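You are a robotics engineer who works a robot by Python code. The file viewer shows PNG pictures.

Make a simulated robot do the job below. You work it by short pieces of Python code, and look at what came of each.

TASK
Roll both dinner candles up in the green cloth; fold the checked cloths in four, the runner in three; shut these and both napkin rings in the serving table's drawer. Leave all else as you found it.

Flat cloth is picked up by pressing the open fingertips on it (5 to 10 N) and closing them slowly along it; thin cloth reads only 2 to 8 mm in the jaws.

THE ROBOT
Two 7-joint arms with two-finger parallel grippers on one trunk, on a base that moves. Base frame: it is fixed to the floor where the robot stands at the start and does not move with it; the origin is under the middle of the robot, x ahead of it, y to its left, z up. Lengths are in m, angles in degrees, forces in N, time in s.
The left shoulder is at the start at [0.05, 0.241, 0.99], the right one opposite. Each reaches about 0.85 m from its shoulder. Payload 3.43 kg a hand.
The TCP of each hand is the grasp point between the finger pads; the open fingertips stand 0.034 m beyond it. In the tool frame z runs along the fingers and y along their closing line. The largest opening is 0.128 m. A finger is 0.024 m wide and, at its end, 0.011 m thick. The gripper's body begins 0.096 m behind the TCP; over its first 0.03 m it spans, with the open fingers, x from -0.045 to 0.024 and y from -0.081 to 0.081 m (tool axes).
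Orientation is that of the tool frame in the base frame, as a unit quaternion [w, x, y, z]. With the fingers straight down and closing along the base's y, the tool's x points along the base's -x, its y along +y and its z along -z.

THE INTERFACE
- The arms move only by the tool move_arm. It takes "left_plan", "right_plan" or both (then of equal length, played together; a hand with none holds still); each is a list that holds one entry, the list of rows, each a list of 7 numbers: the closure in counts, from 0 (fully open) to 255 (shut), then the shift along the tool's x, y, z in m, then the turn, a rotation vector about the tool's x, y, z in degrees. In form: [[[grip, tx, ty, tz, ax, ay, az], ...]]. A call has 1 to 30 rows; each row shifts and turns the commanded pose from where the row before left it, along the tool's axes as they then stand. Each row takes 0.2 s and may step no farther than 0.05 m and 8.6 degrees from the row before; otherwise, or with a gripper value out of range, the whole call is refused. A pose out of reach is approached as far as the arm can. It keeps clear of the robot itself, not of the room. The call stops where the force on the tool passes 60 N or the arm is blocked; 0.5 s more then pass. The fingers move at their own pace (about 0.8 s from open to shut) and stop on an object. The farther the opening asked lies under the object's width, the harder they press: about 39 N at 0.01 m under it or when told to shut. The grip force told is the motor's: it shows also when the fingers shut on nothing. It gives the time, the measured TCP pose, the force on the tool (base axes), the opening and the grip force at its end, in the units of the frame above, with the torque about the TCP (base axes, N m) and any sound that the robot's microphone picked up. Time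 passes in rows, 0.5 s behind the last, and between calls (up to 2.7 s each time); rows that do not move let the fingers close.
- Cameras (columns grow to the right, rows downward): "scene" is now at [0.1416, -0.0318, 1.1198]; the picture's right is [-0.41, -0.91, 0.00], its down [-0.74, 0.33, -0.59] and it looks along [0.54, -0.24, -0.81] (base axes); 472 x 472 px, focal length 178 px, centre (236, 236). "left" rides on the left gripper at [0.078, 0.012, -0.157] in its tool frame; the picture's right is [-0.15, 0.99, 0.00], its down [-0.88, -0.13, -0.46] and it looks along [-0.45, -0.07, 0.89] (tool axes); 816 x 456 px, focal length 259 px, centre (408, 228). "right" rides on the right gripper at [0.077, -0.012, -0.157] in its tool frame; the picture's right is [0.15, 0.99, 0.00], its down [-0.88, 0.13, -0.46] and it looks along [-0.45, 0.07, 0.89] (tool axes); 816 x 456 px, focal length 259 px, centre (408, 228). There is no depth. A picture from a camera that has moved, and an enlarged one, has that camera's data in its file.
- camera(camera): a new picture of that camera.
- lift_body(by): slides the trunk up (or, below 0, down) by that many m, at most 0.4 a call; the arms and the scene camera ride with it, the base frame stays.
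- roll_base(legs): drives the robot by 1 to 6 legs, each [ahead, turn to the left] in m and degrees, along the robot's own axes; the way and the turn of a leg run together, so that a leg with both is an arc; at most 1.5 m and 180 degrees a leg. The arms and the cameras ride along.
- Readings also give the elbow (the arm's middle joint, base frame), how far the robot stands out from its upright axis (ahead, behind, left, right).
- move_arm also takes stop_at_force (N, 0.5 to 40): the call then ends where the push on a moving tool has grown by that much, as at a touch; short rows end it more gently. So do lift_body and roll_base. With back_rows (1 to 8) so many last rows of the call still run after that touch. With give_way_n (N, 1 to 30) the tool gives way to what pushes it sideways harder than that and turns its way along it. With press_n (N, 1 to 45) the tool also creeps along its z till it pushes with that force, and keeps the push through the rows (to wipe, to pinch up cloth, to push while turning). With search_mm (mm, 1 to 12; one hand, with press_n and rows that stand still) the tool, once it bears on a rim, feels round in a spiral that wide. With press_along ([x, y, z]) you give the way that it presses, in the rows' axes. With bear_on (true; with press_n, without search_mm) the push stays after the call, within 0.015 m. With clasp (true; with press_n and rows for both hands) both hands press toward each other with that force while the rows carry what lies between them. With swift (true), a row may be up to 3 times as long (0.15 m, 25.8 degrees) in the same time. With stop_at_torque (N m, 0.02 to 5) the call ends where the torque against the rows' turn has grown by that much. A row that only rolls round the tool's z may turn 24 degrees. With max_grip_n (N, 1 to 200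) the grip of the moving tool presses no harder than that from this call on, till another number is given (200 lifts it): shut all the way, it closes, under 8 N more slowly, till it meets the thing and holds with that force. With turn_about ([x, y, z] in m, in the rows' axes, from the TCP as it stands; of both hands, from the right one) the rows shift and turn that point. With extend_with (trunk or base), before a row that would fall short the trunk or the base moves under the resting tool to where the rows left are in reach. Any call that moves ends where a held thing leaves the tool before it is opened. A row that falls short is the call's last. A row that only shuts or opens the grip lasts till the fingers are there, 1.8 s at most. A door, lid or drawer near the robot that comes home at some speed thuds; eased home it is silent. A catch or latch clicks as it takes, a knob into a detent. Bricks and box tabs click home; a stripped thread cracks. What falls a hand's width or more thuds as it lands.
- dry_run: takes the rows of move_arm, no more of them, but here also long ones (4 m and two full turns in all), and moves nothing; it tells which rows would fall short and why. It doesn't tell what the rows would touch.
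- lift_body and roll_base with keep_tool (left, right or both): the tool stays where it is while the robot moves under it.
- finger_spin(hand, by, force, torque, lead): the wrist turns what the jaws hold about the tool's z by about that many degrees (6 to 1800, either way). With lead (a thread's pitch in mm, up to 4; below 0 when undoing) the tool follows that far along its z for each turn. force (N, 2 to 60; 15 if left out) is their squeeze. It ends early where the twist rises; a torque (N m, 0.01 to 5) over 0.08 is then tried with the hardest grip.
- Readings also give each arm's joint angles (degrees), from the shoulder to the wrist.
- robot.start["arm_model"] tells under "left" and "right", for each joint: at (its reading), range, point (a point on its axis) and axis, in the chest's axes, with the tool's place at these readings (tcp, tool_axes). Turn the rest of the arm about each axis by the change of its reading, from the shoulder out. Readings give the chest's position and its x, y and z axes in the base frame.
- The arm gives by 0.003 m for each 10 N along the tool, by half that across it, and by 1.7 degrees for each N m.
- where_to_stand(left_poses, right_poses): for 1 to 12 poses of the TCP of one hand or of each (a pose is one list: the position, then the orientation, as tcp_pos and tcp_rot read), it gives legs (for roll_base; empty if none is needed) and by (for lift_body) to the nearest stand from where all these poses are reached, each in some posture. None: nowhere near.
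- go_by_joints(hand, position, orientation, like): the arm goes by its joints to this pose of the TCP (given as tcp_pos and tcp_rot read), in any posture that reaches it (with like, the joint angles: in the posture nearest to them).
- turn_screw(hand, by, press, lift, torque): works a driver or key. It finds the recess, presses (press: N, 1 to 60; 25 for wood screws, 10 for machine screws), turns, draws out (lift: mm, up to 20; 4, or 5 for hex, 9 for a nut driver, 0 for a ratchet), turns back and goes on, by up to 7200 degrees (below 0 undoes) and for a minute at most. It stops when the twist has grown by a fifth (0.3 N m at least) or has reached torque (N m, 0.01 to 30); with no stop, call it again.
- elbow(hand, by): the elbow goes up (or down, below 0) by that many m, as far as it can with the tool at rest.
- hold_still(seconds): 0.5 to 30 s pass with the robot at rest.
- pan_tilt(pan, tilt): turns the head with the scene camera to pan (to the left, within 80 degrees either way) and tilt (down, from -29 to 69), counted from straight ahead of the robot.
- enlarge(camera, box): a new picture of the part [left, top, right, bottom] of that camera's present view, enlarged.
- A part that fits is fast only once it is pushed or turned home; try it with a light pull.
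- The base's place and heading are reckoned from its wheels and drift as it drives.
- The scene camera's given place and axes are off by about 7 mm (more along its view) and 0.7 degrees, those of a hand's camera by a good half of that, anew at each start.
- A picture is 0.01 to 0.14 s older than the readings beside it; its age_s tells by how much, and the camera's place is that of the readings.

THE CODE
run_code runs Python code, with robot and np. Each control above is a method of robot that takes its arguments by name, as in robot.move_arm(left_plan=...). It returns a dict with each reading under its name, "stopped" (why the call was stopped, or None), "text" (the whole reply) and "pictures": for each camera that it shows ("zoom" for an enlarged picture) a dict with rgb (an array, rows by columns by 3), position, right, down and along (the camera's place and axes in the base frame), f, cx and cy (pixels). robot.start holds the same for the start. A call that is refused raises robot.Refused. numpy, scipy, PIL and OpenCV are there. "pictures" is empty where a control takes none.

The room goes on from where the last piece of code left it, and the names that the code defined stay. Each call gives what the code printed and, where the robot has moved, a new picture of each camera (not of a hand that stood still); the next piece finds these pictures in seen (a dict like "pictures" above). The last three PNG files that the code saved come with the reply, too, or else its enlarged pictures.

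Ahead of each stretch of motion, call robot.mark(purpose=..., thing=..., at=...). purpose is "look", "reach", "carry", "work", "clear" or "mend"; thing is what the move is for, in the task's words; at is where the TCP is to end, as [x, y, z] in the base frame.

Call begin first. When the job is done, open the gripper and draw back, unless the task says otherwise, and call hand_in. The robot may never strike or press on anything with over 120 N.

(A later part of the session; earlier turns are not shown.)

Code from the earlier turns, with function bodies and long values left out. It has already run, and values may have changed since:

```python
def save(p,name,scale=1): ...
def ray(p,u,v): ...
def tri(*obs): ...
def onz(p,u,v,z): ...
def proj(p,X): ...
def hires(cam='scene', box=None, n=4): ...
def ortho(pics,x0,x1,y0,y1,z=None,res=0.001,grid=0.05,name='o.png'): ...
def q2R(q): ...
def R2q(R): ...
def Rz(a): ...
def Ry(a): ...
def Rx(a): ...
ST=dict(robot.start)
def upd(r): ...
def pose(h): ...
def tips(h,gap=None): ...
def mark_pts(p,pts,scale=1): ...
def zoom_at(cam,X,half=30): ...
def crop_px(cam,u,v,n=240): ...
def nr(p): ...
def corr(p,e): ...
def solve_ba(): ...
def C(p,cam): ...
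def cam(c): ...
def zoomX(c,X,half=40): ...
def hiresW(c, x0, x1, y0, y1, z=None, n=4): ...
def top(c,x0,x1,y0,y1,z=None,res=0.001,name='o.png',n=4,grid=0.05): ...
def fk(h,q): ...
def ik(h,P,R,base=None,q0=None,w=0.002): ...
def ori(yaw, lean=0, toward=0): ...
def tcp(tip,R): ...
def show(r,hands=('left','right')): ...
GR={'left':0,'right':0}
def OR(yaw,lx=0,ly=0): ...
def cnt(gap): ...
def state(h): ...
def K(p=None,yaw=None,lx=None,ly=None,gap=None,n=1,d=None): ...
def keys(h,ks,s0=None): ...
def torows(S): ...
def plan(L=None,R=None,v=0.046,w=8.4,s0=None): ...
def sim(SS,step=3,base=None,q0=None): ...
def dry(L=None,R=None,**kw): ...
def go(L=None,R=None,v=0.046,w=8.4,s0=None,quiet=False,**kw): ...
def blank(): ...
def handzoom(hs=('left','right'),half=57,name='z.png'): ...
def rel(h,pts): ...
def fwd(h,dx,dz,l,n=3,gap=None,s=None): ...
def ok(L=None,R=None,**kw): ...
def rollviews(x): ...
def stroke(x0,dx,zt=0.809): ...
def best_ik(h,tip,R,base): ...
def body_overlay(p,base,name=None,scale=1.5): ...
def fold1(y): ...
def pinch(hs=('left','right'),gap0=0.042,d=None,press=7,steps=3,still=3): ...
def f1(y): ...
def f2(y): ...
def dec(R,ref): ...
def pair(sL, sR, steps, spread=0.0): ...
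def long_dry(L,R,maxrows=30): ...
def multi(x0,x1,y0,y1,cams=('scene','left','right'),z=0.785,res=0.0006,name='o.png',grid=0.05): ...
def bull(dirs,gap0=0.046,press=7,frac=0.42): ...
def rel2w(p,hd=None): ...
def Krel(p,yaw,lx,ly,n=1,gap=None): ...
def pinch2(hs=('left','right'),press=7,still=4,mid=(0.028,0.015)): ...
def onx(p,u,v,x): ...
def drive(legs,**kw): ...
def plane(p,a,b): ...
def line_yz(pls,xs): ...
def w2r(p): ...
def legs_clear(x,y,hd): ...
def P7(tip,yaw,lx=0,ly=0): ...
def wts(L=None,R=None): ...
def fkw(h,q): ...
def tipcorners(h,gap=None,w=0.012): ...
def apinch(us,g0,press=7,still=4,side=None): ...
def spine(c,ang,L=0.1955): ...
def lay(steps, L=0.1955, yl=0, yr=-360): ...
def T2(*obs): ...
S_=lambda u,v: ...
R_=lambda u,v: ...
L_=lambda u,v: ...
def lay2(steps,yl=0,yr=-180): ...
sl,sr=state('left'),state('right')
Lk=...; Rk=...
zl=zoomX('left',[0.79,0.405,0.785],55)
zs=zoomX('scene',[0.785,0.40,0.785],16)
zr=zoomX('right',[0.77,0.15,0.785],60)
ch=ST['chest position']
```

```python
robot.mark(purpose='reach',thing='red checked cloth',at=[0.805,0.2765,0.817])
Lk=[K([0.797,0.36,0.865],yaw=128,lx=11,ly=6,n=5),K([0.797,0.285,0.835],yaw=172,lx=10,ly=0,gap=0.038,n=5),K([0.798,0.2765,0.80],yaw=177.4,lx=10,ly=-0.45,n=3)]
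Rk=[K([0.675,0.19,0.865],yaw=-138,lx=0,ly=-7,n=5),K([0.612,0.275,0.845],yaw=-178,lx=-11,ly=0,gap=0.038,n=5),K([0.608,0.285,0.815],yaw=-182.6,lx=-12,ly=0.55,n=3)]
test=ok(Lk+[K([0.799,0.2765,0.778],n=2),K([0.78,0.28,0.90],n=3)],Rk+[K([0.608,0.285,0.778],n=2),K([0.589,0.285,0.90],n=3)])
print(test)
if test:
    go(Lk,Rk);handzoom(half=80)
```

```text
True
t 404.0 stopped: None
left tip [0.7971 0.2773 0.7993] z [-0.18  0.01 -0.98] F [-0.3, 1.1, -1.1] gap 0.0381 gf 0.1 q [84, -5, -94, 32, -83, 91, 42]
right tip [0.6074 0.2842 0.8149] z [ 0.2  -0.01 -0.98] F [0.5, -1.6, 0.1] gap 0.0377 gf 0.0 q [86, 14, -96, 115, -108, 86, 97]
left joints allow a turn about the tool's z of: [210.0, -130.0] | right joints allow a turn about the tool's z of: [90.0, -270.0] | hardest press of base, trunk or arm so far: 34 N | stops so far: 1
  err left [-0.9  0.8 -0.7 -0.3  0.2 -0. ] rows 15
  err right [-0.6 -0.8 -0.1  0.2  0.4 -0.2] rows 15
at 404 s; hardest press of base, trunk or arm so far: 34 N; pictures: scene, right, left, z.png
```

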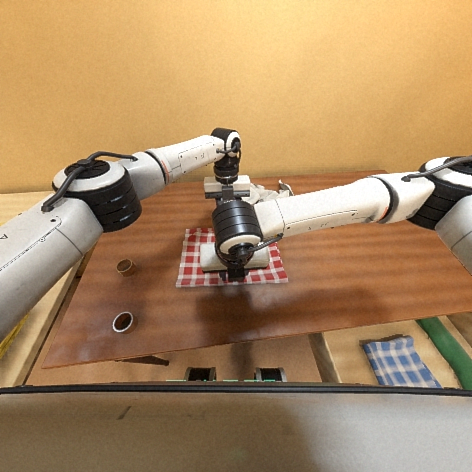

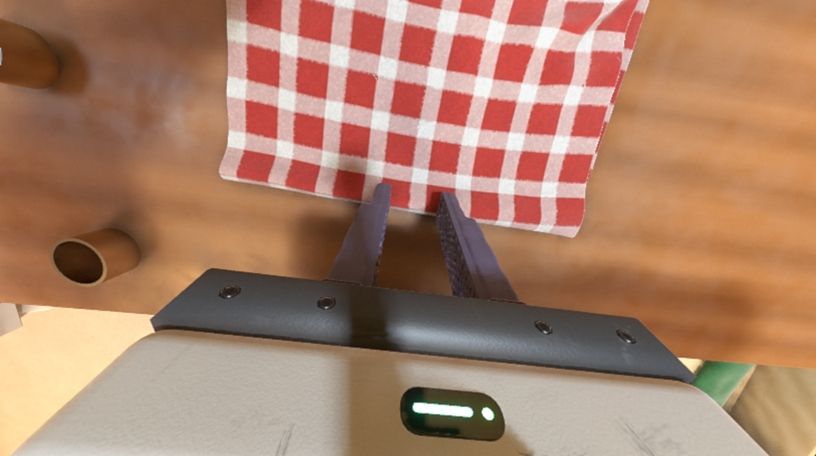

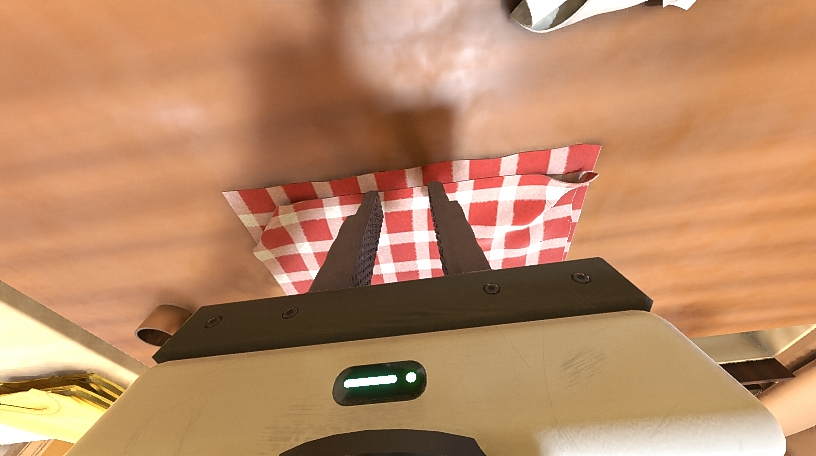

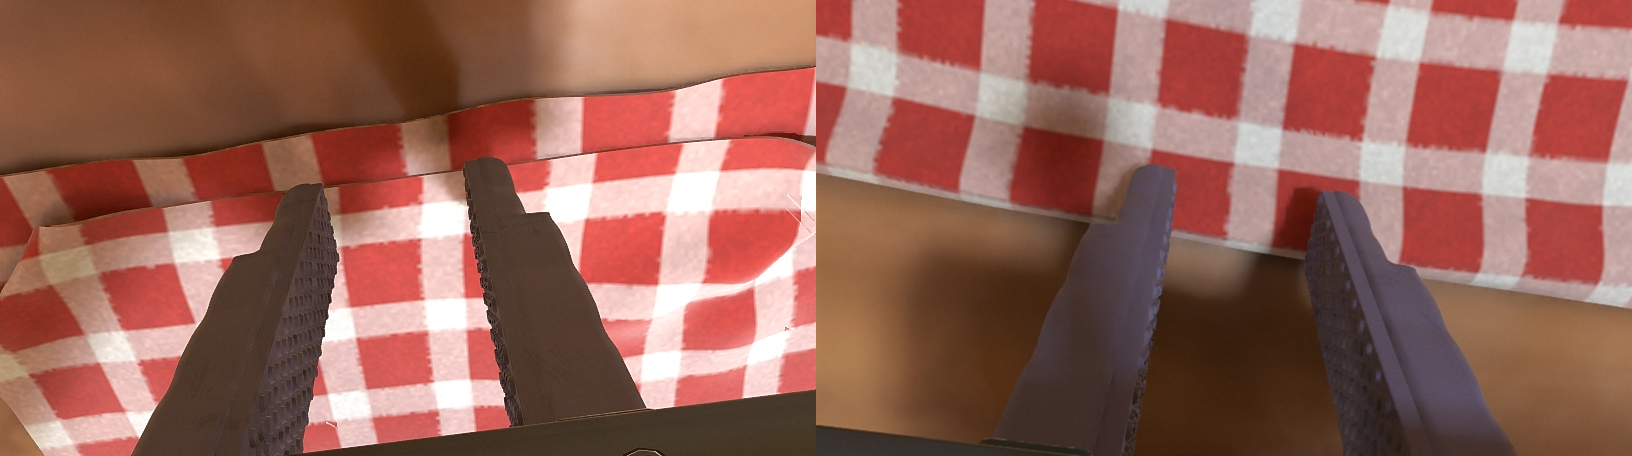

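```python
pl=[cam('left'),zoomX('left',[0.80,0.277,0.781],204),zoomX('left',[0.80,0.277,0.781],80)]
ortho(pl,0.76,0.84,0.10,0.45,z=0.7805,res=0.00025,grid=0.01,name='l.png')
pr=[cam('right'),zoomX('right',[0.60,0.285,0.79],204)]
ortho(pr,0.56,0.66,0.11,0.46,z=0.788,res=0.00025,grid=0.01,name='r.png')
```

```text
at 404 s; hardest press of base, trunk or arm so far: 34 N; pictures: l.png, r.png
```

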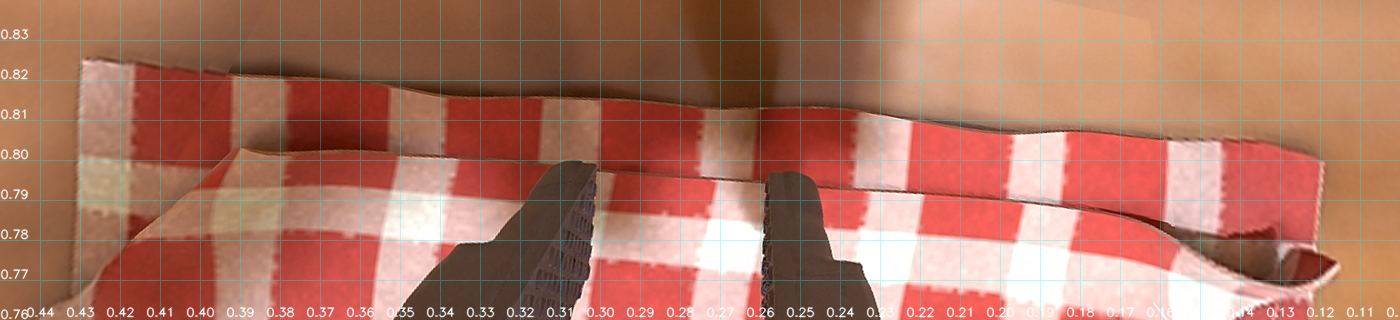

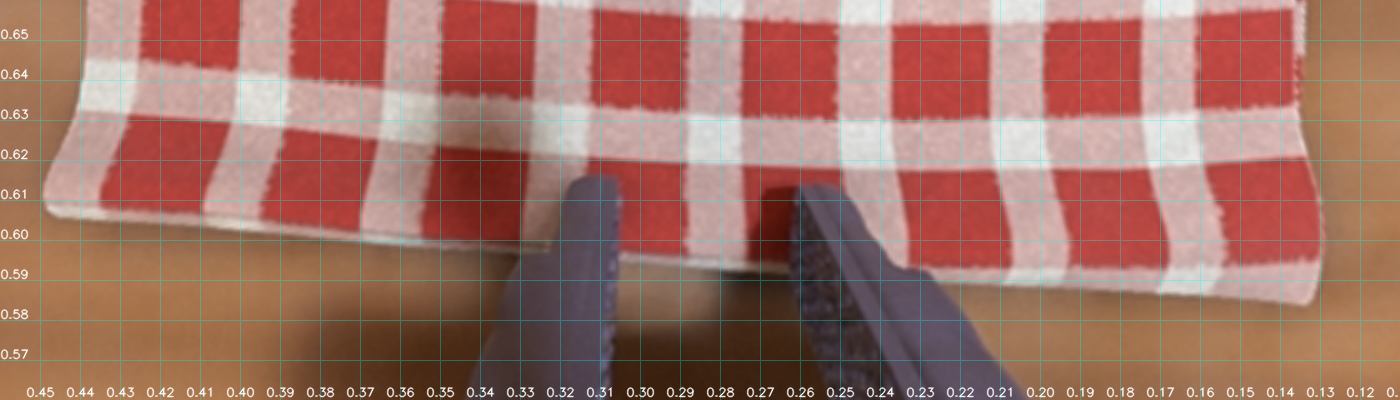

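```python
robot.mark(purpose='work',thing='red checked cloth',at=[0.803,0.275,0.817])
go([K([0.7975,0.275,0.7855],n=4)],[K([0.609,0.2875,0.7875],n=4)],quiet=True)
r=pinch2(mid=(0.030,0.022,0.015),still=3)
handzoom(half=60)
```

```text
t 408.0 stopped: None
left tip [0.796  0.2741 0.7833] z [-0.17  0.01 -0.98] F [0.3, 0.6, 6.3] gap 0.0026 gf 38.8 q [83, -6, -94, 30, -84, 90, 41]
right tip [0.6119 0.2879 0.7839] z [ 0.21 -0.01 -0.98] F [1.5, 1.0, 7.9] gap 0.0022 gf 38.8 q [83, 13, -99, 112, -112, 84, 97]
left joints allow a turn about the tool's z of: [210.0, -130.0] | right joints allow a turn about the tool's z of: [100.0, -270.0] | hardest press of base, trunk or arm so far: 34 N | stops so far: 1
  err left [-1.4 -0.3 -1.9  0.  -0.2  0. ] rows 8
  err right [ 2.9  0.1 -4.4 -0.  -0.5  0. ] rows 8
at 408 s; hardest press of base, trunk or arm so far: 34 N; pictures: scene, right, left, z.png
```

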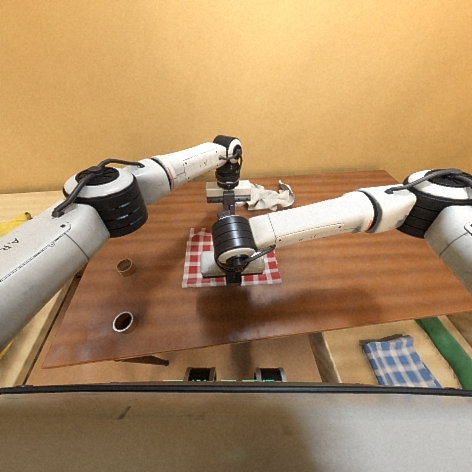

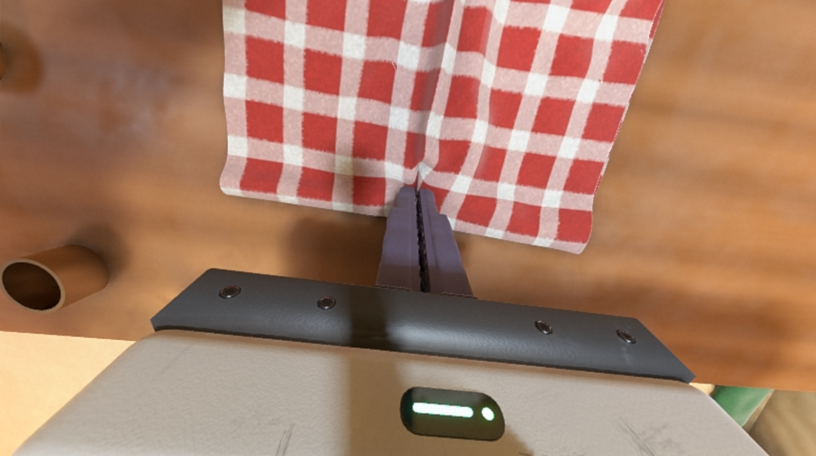

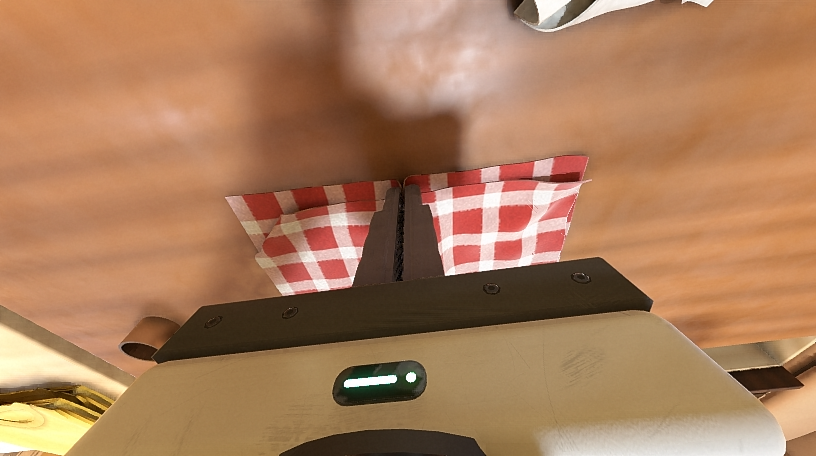

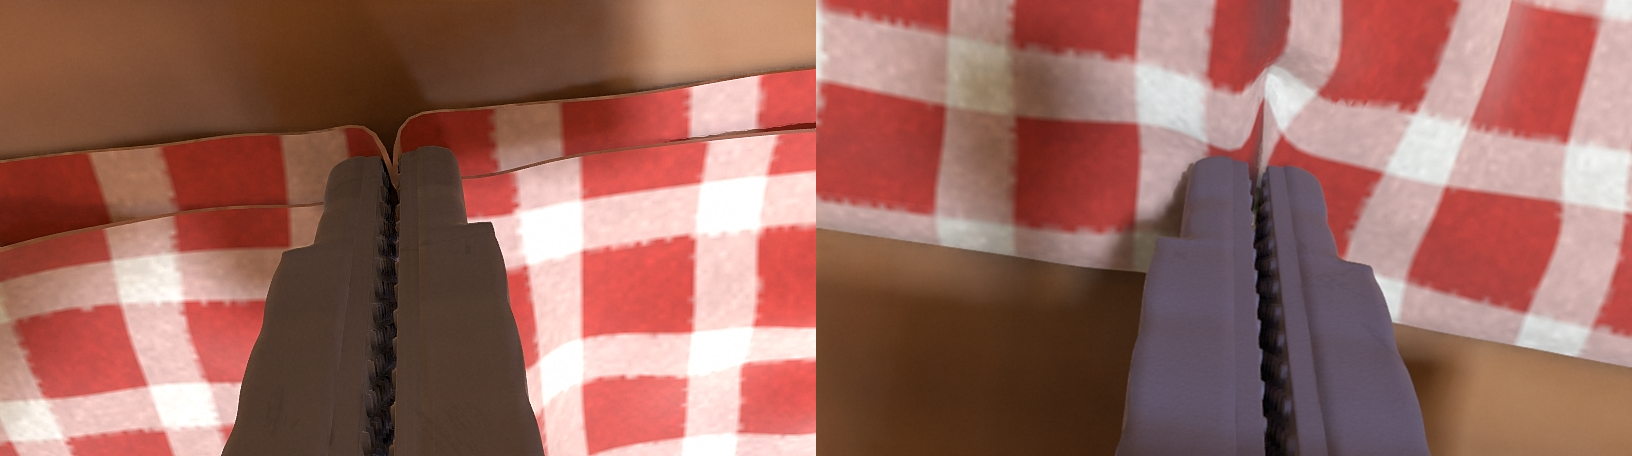

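```python
Lk=[K(d=[0,0,0.010],n=2),K(d=[-0.008,0.001,0.04],n=3)]
Rk=[K(d=[0,0,0.010],n=2),K(d=[-0.012,0.0,0.04],n=3)]
if ok(Lk,Rk):
    go(Lk,Rk)
    p,R=pose('left');save(zoomX('left',p+0.034*R[:,2]+[0,0,-0.02],130),'l.png',1.4)
    p,R=pose('right');save(zoomX('right',p+0.034*R[:,2]+[0.02,0,-0.02],150),'r.png',1.4)
    save(zoomX('scene',[0.62,0.28,0.80],55),'s.png',1.7)
```

```text
t 409.5 stopped: None
left tip [0.788  0.2757 0.8288] z [-0.18  0.01 -0.98] F [-2.3, -0.1, -2.6] gap 0.0026 gf 39.0 q [87, -2, -93, 39, -82, 93, 46]
right tip [0.5993 0.2875 0.8309] z [ 0.21 -0.01 -0.98] F [2.2, -1.6, 0.2] gap 0.0022 gf 39.9 q [87, 13, -94, 117, -107, 89, 99]
left joints allow a turn about the tool's z of: [210.0, -120.0] | right joints allow a turn about the tool's z of: [80.0, -270.0] | hardest press of base, trunk or arm so far: 34 N | stops so far: 1
  err left [ 0.   0.7 -4.6  0.1  0.3 -0.1] rows 5
  err right [-0.6 -0.4 -3.   0.   0.   0. ] rows 5
at 409 s; hardest press of base, trunk or arm so far: 34 N; pictures: scene, right, left, l.png, r.png, s.png
```

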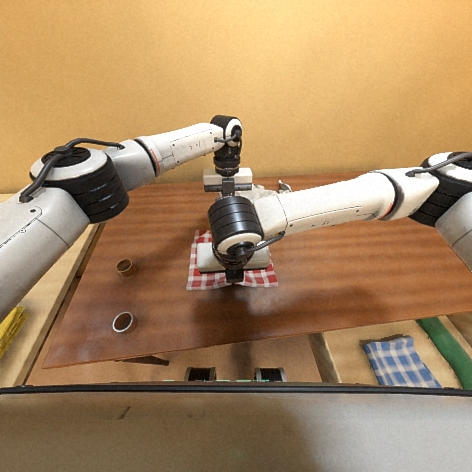

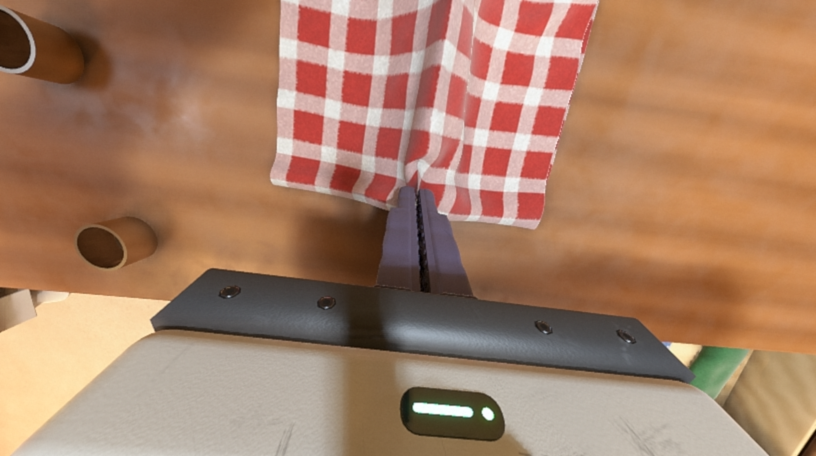

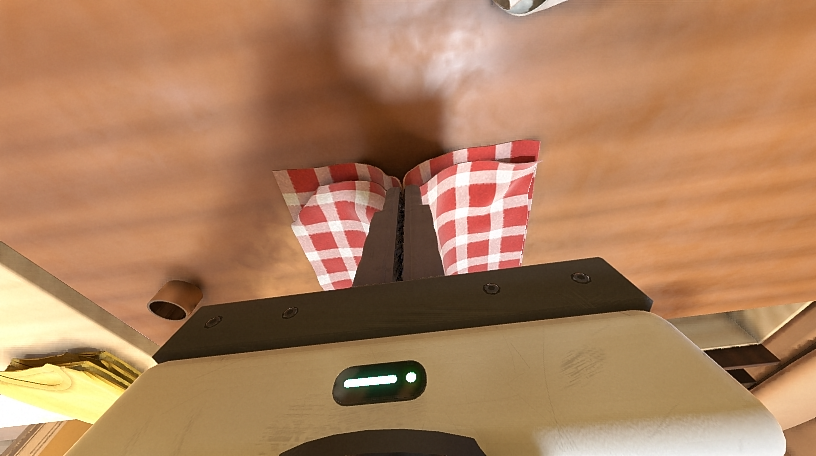

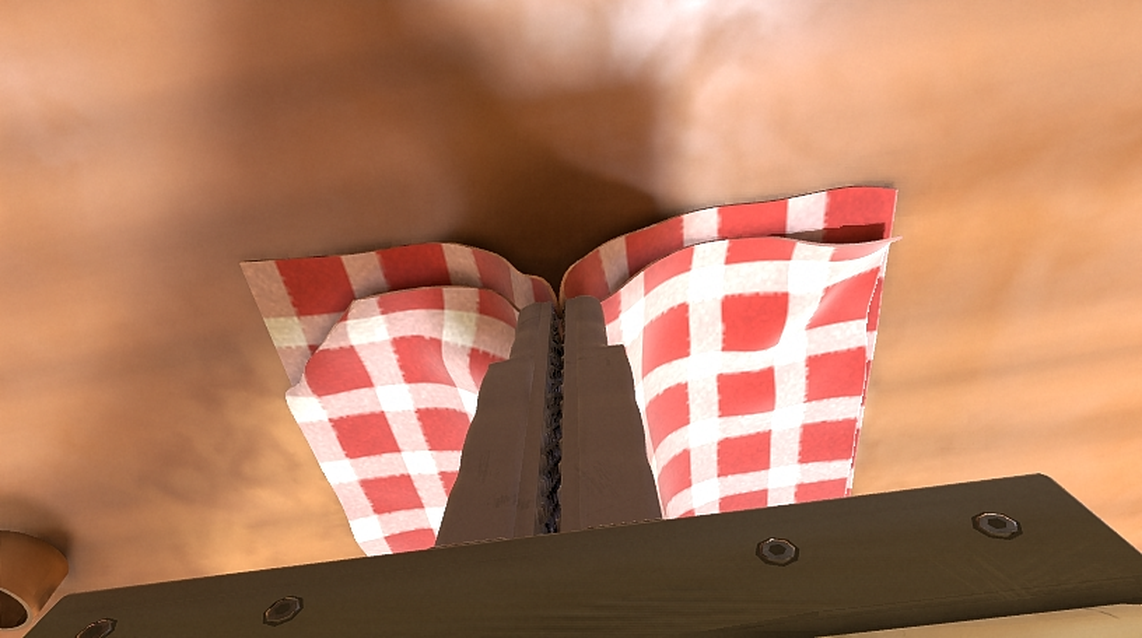

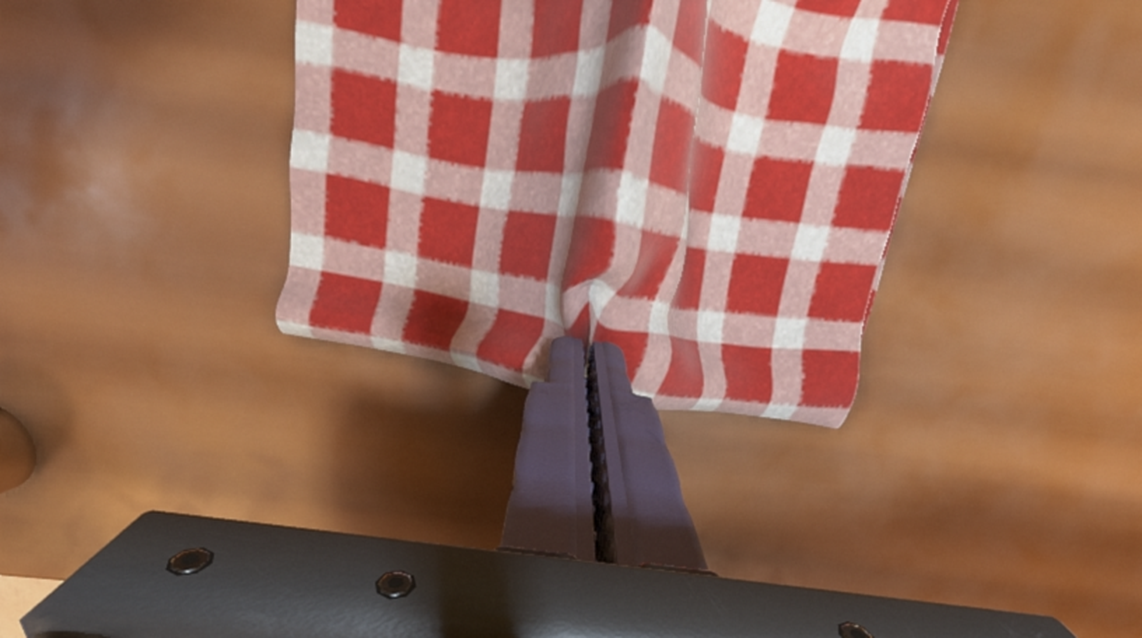

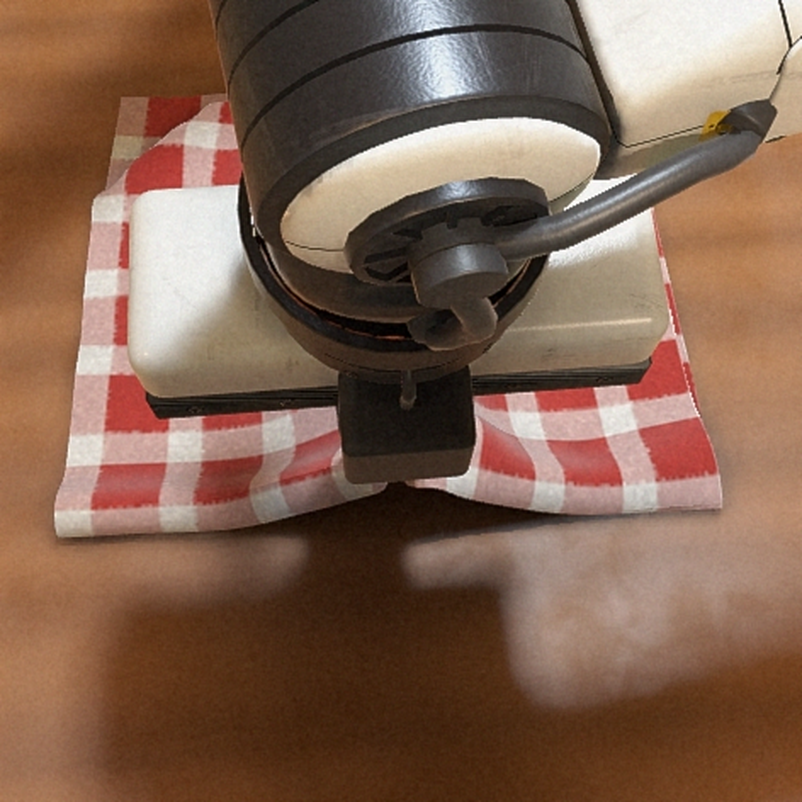

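```python
robot.mark(purpose='carry',thing='red checked cloth',at=[0.205,-0.23,0.68])
def lay3(steps): return lay2(steps,yl=180,yr=-180)
A,B=lay3([([0.692,0.281,0.89],-3.4,0.1905,0,10,12,3),([0.692,0.278,0.955],2,0.1915,0,10,12,3),([0.698,0.255,0.972],35,0.192,3,10,12,4),([0.702,0.225,0.975],68,0.192,6,8,10,5)])
if ok(A,B):
    go(A,B)
    save(zoomX('scene',[0.70,0.225,0.89],60),'s.png',1.8)
    p,R=pose('left');save(zoomX('left',p+0.034*R[:,2]+[0,0,-0.07],90),'l.png',1.4)
```

```text
t 413.2 stopped: None
left tip [0.7372 0.313  0.9756] z [ 0.05 -0.17 -0.98] F [-1.2, -2.9, 0.2] gap 0.0026 gf 38.8 q [103, 26, -88, 89, -78, 88, 140]
right tip [0.6664 0.1364 0.974 ] z [ 0.15  0.13 -0.98] F [0.9, 2.1, -1.4] gap 0.0022 gf 39.0 q [92, 42, -72, 110, -86, 97, -7]
left joints allow a turn about the tool's z of: [310.0, -30.0] | right joints allow a turn about the tool's z of: [180.0, -160.0] | hardest press of base, trunk or arm so far: 34 N | stops so far: 1
  err left [-0.8 -1.   0.6 -0.  -0.2  0.1] rows 16
  err right [ 0.3  0.4 -1.   0.   0.3 -0.4] rows 16
at 415 s; hardest press of base, trunk or arm so far: 34 N; pictures: scene, right, left, s.png, l.png
```

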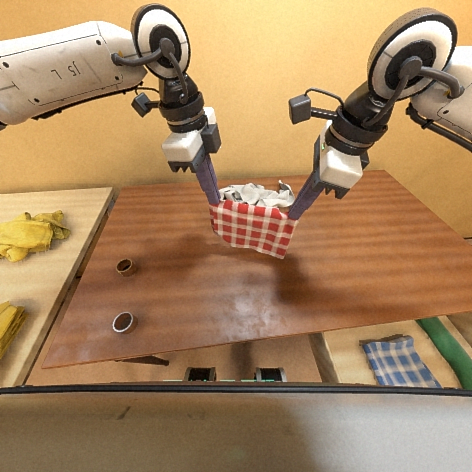

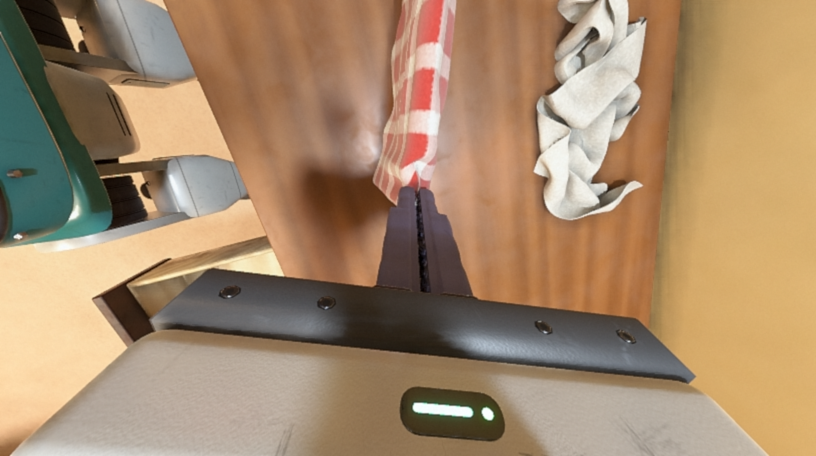

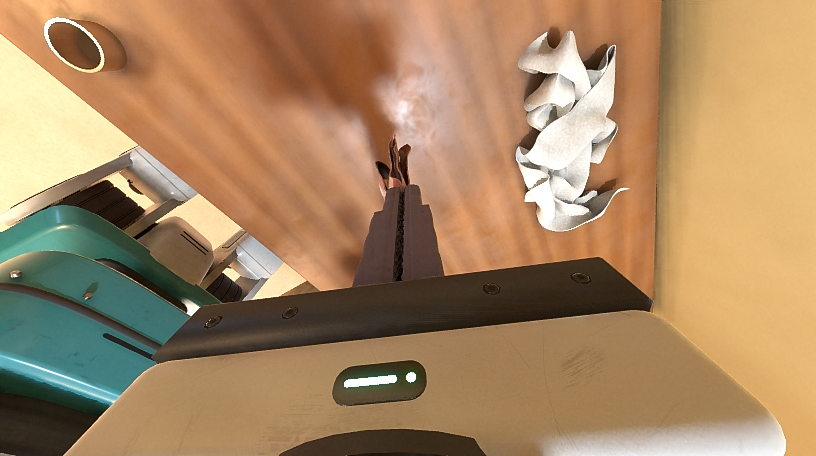

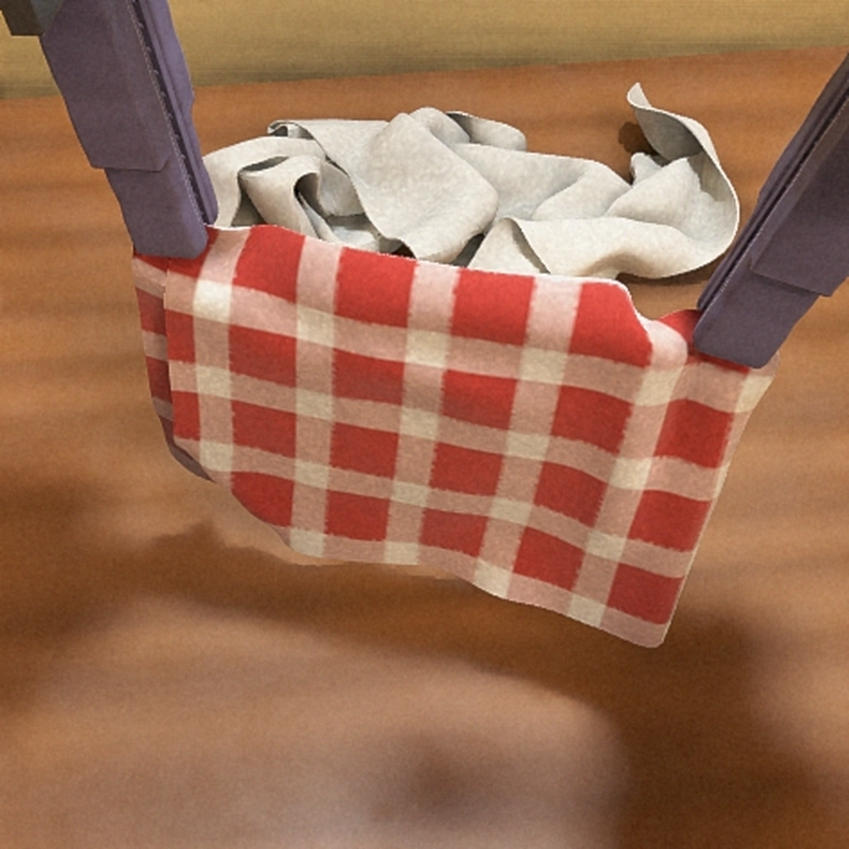

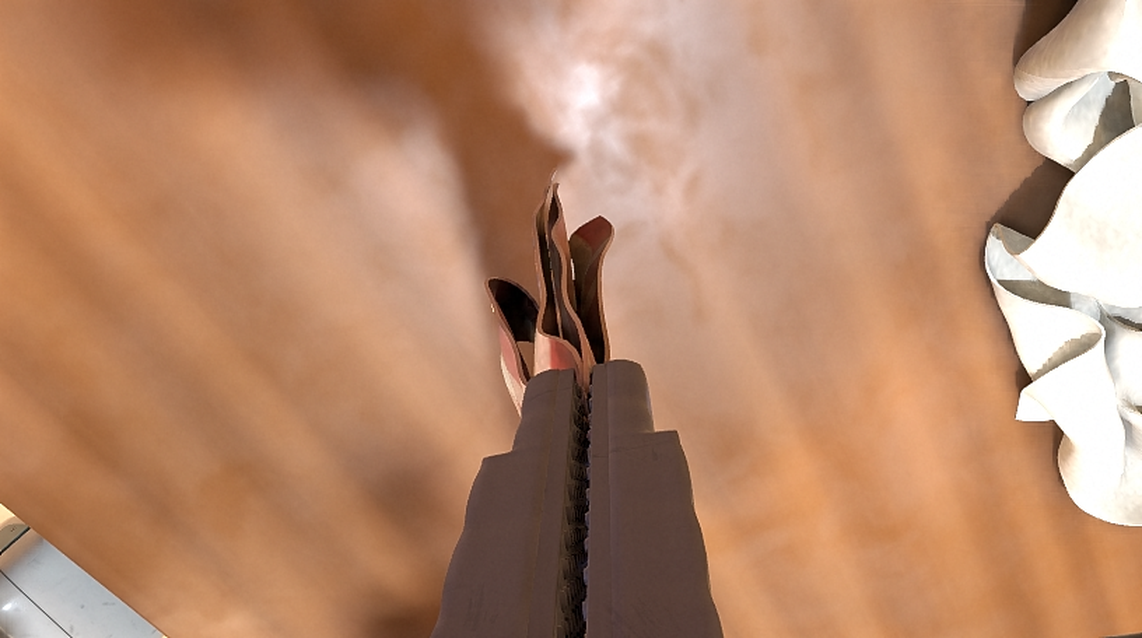

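```python
def wrows(h,ds,grip=None):
    p,R=pose(h);g=GR[h] if grip is None else grip
    return [[[g]+[float(v) for v in R.T@np.array(d)]+[0,0,0] for d in ds]]
ds=[[0,0,0.11],[0,0,-0.11],[0,0,0]]
print(robot.dry_run(left_plan=wrows('left',ds),right_plan=wrows('right',ds))['text'])
robot.mark(purpose='work',thing='red checked cloth',at=[0.661,0.132,1.007])
r=robot.move_arm(left_plan=wrows('left',ds),right_plan=wrows('right',ds),swift=True);show(r)
save(zoomX('scene',[0.70,0.225,0.89],60),'s.png',1.8)
p,R=pose('left');save(zoomX('left',p+0.034*R[:,2]+[0,0,-0.07],60),'l.png',1.4)
```

```text
every row is in reach
t 416.0 stopped: None
left tip [0.7382 0.313  0.9754] z [ 0.05 -0.17 -0.98] F [-0.6, -1.8, -0.7] gap 0.0026 gf 39.0 q [103, 25, -87, 89, -78, 88, 140]
right tip [0.6669 0.137  0.9749] z [ 0.16  0.13 -0.98] F [0.7, 2.2, -0.5] gap 0.0022 gf 38.7 q [93, 42, -72, 110, -86, 97, -7]
left joints allow a turn about the tool's z of: [310.0, -30.0] | right joints allow a turn about the tool's z of: [180.0, -160.0] | hardest press of base, trunk or arm so far: 34 N | stops so far: 1
at 418 s; hardest press of base, trunk or arm so far: 34 N; pictures: scene, s.png, l.png
```

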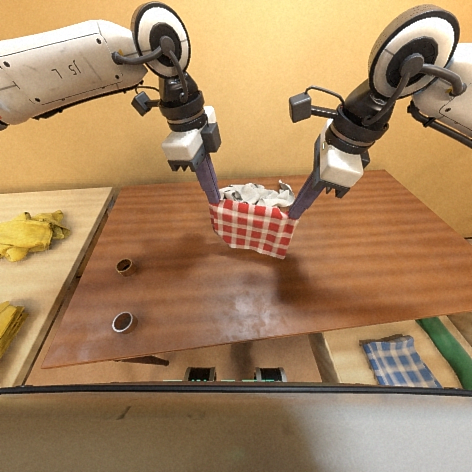

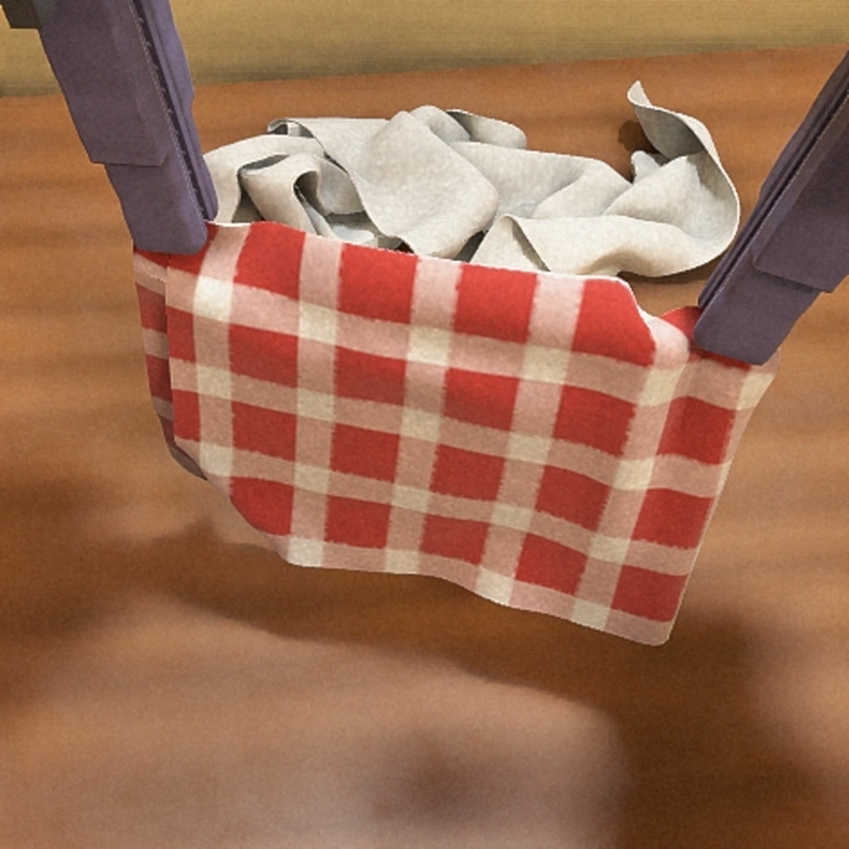

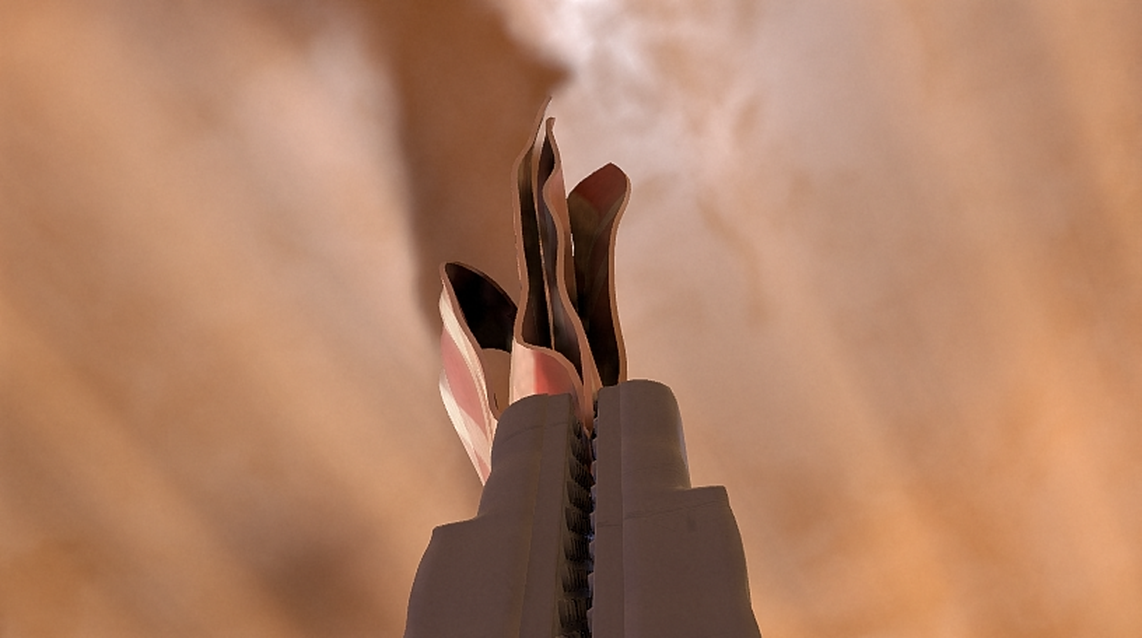

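```python
ch=ST['chest position']
for hd in(-70,-80):
    base=(ch[0],ch[1],hd,ch[2]);ql=np.array(ST['left_joint angles']);qr=np.array(ST['right_joint angles'])
    for y,z,ln in((-0.05,0.95,4),(0.015,0.88,0),(0.015,0.76,0),(-0.06,0.70,-5),(-0.125,0.648,-8)):
        A,B=lay3([([0.28,y,z],-2.7,0.192,ln,0,2,1)])
        k=A[0];R=OR(k['yaw'],k['lx'],k['ly']);ql,e,el=ik('left',tcp(k['p'],R),R,base,ql)
        k=B[0];R=OR(k['yaw'],k['lx'],k['ly']);qr,e2,el2=ik('right',tcp(k['p'],R),R,base,qr)
        print(hd,y,z,ql.astype(int),e,qr.astype(int),e2)
```

```text
-70 -0.05 0.95 [105  15 -89 100 -79  90 153] 0.0 [ 94  51 -74 133 -79 101  16] 0.0
-70 0.015 0.88 [ 99  18 -94 113 -83  85 162] 0.0 [ 85  49 -80 142 -86  95  25] 0.61
-70 0.015 0.76 [  87   16 -106  110  -99   76  163] 0.0 [  70   50  -95  140 -115   85   23] 0.0
-70 -0.06 0.7 [  79    6 -106   81  -94   75  144] 0.0 [  67   51  -95  118 -109   75    2] 0.0
-70 -0.125 0.648 [  71   -9 -105   44  -91   75  122] 0.0 [  64   46  -94   96 -103   70  -15] 0.0
-80 -0.05 0.95 [105  27 -90 110 -79  91 160] 0.0 [ 94  38 -76 124 -82 101  10] 0.0
-80 0.015 0.88 [ 99  30 -95 123 -84  86 170] 0.0 [ 86  38 -81 135 -88  95  20] 0.0
-80 0.015 0.76 [  82   29 -102  119 -104   80  170] 0.0 [  73   39  -95  132 -111   85   17] 0.0
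-80 -0.06 0.7 [  76   21 -102   92  -99   77  151] 0.0 [  69   38  -95  109 -107   77   -4] 0.0
-80 -0.125 0.648 [  71    9 -101   62  -96   75  133] 0.0 [  65   31  -94   86 -102   73  -21] 0.0
at 418 s; hardest press of base, trunk or arm so far: 34 N; pictures: none, as the robot has not moved
```

```python
robot.mark(purpose='carry',thing='red checked cloth',at=[0.185,-0.12,0.68])
r=drive([[0,-67]])
print(state('left').round(3),state('right').round(3))
multi(0.08,0.5,-0.3,0.12,cams=('scene','left','right'),z=0.752,res=0.0008)
```

```text
t 421.0 stopped: None
hardest press of base, trunk or arm so far: 34 N | stops so far: 1
[0.2414, 0.325, -75.2] [0.2419, 0.3258, 1.1291] [0.55, 0.28, 0.42, 0.5]
[ 4.21000e-01 -1.37000e-01  9.75000e-01  1.80345e+02  7.90000e+00
  6.10600e+00  2.55000e+02] [ 2.31000e-01 -1.39000e-01  9.74000e-01 -1.78848e+02 -1.01550e+01
  5.40700e+00  2.55000e+02]
at 421 s; hardest press of base, trunk or arm so far: 34 N; pictures: scene, right, left, o.png
```

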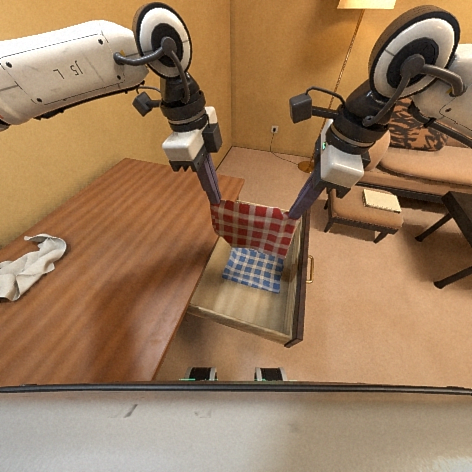

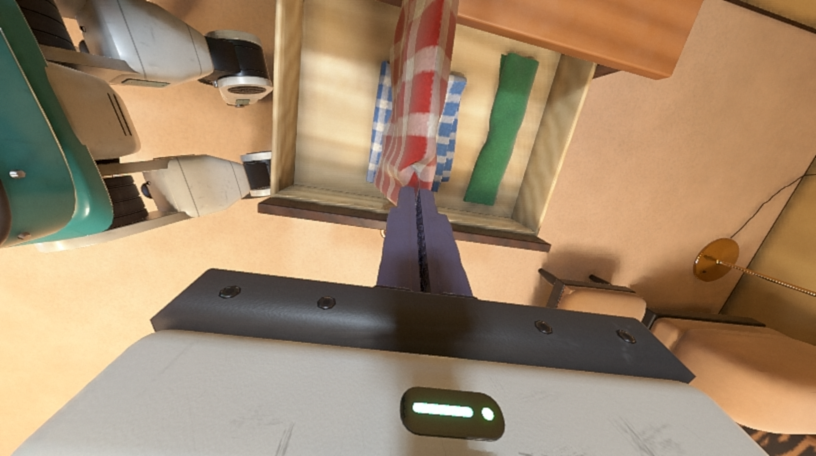

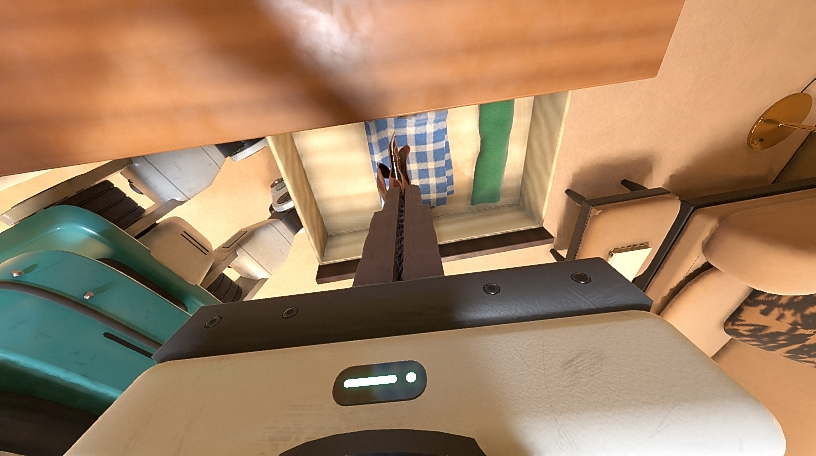

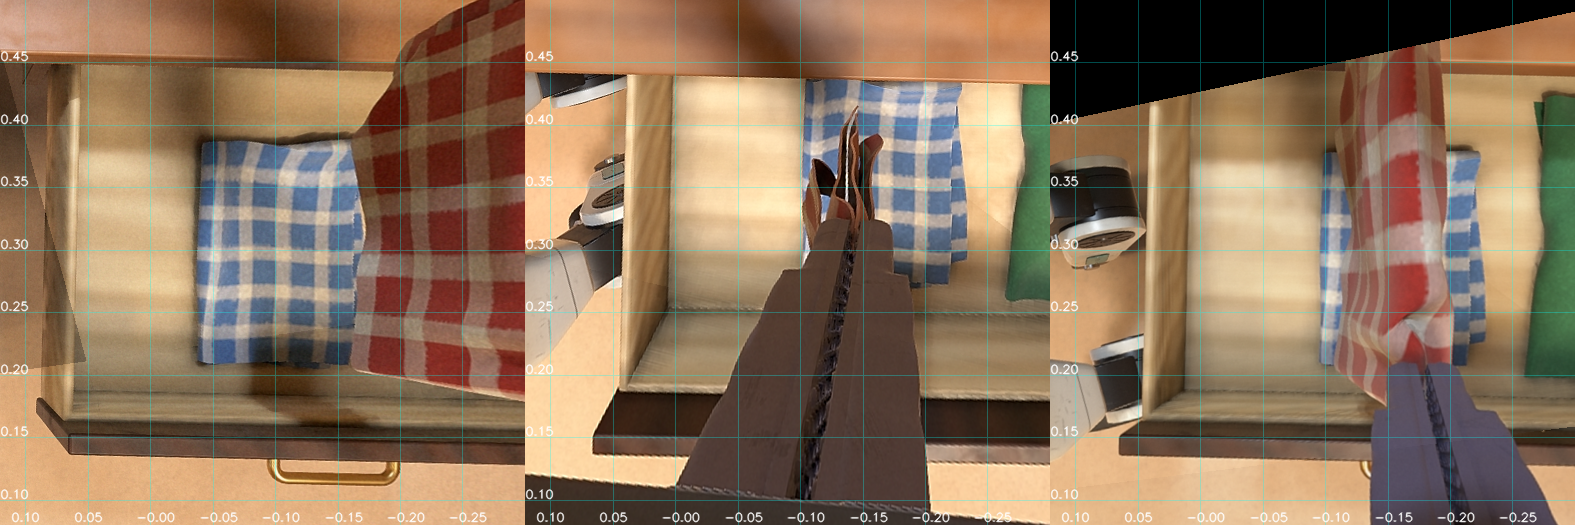

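```python
A,B=lay2([([0.30,-0.06,0.95],-2,0.1915,0,5,7,3),([0.2905,0.008,0.875],-2.7,0.1915,-4,2,3,4),([0.2905,0.014,0.782],-2.7,0.1915,-4,0,1,4)],yl=180,yr=-180)
if ok(A,B):
    go(A,B)
    save(zoomX('scene',[0.29,0.0,0.68],60),'s.png',1.8)
```

```text
t 424.0 stopped: None
left tip [0.3842 0.0095 0.7824] z [-0.01  0.07 -1.  ] F [-3.4, 0.7, -0.3] gap 0.0026 gf 39.1 q [88, 24, -102, 113, -93, 79, 162]
right tip [0.1957 0.0196 0.7824] z [ 0.03  0.07 -1.  ] F [3.8, -0.6, -2.1] gap 0.0022 gf 38.8 q [73, 42, -90, 132, -104, 88, 18]
left joints allow a turn about the tool's z of: [330.0, -10.0] | right joints allow a turn about the tool's z of: [160.0, -190.0] | hardest press of base, trunk or arm so far: 34 N | stops so far: 1
  err left [-1.9 -0.   0.4  0.1  0.7  0.2] rows 11
  err right [ 0.8  1.1  0.4  0.3 -0.3  0.1] rows 11
at 426 s; hardest press of base, trunk or arm so far: 34 N; pictures: scene, right, left, s.png
```

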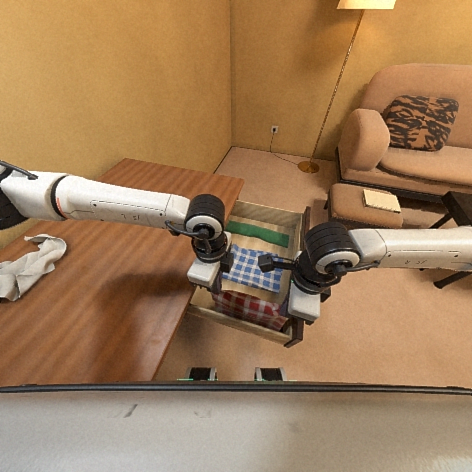

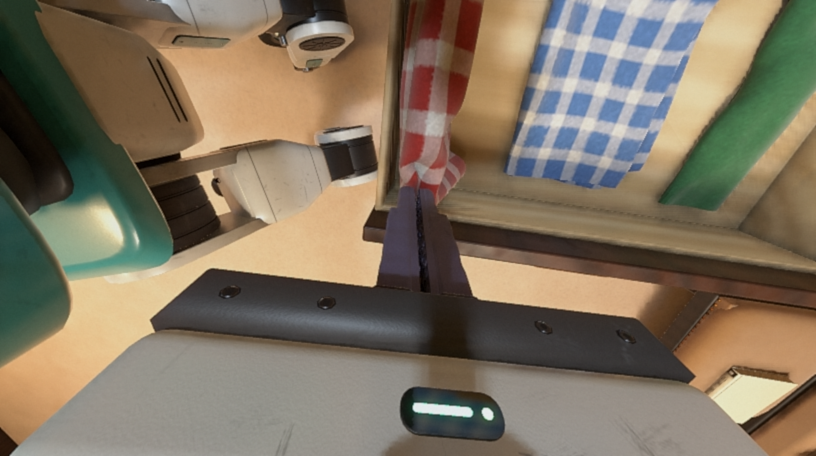

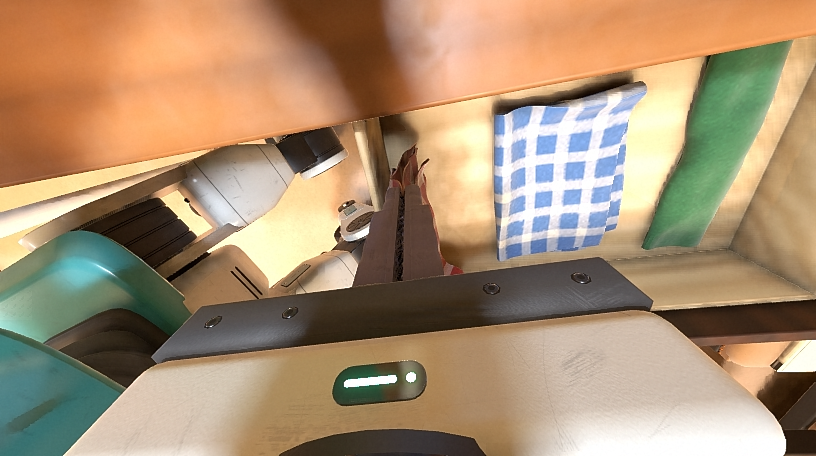

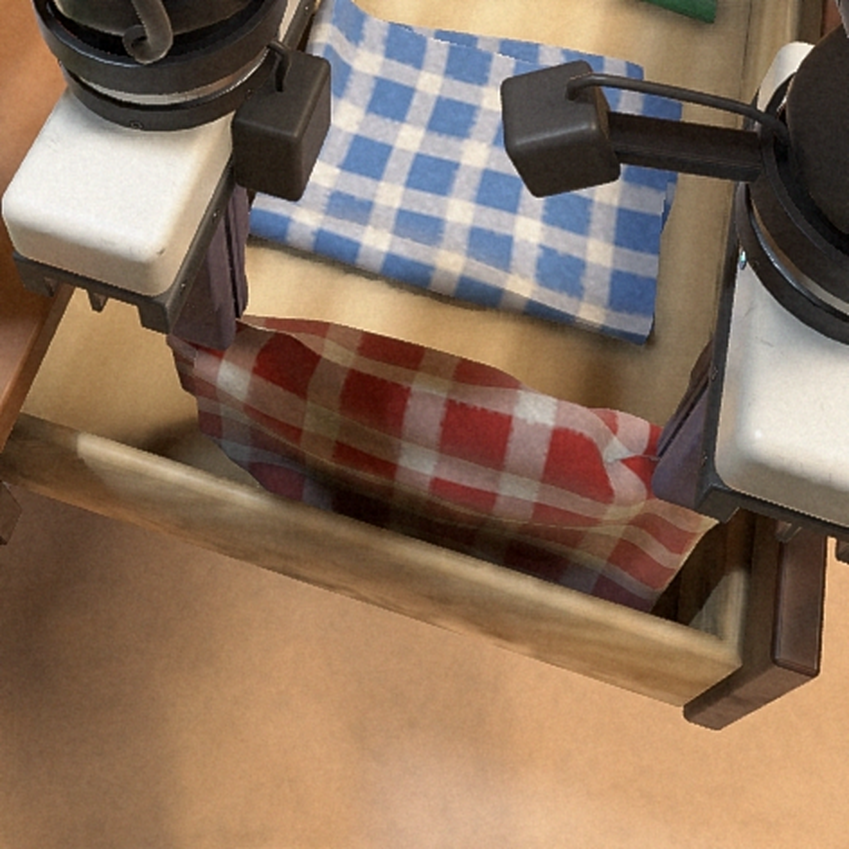

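```python
zr=zoomX('right',[0.2,0.0,0.66],80);zl=zoomX('left',[0.37,0.0,0.66],80);save(zr,'r.png',1.4);save(zl,'l.png',1.4)
cl=cam('left');cr=cam('right')
print(tri((cr,466,166),(cl,463,272)))
```

```text
(array([ 0.2024, -0.034 ,  0.6549]), array([0.0008, 0.0008]))
at 426 s; hardest press of base, trunk or arm so far: 34 N; pictures: r.png, l.png
```

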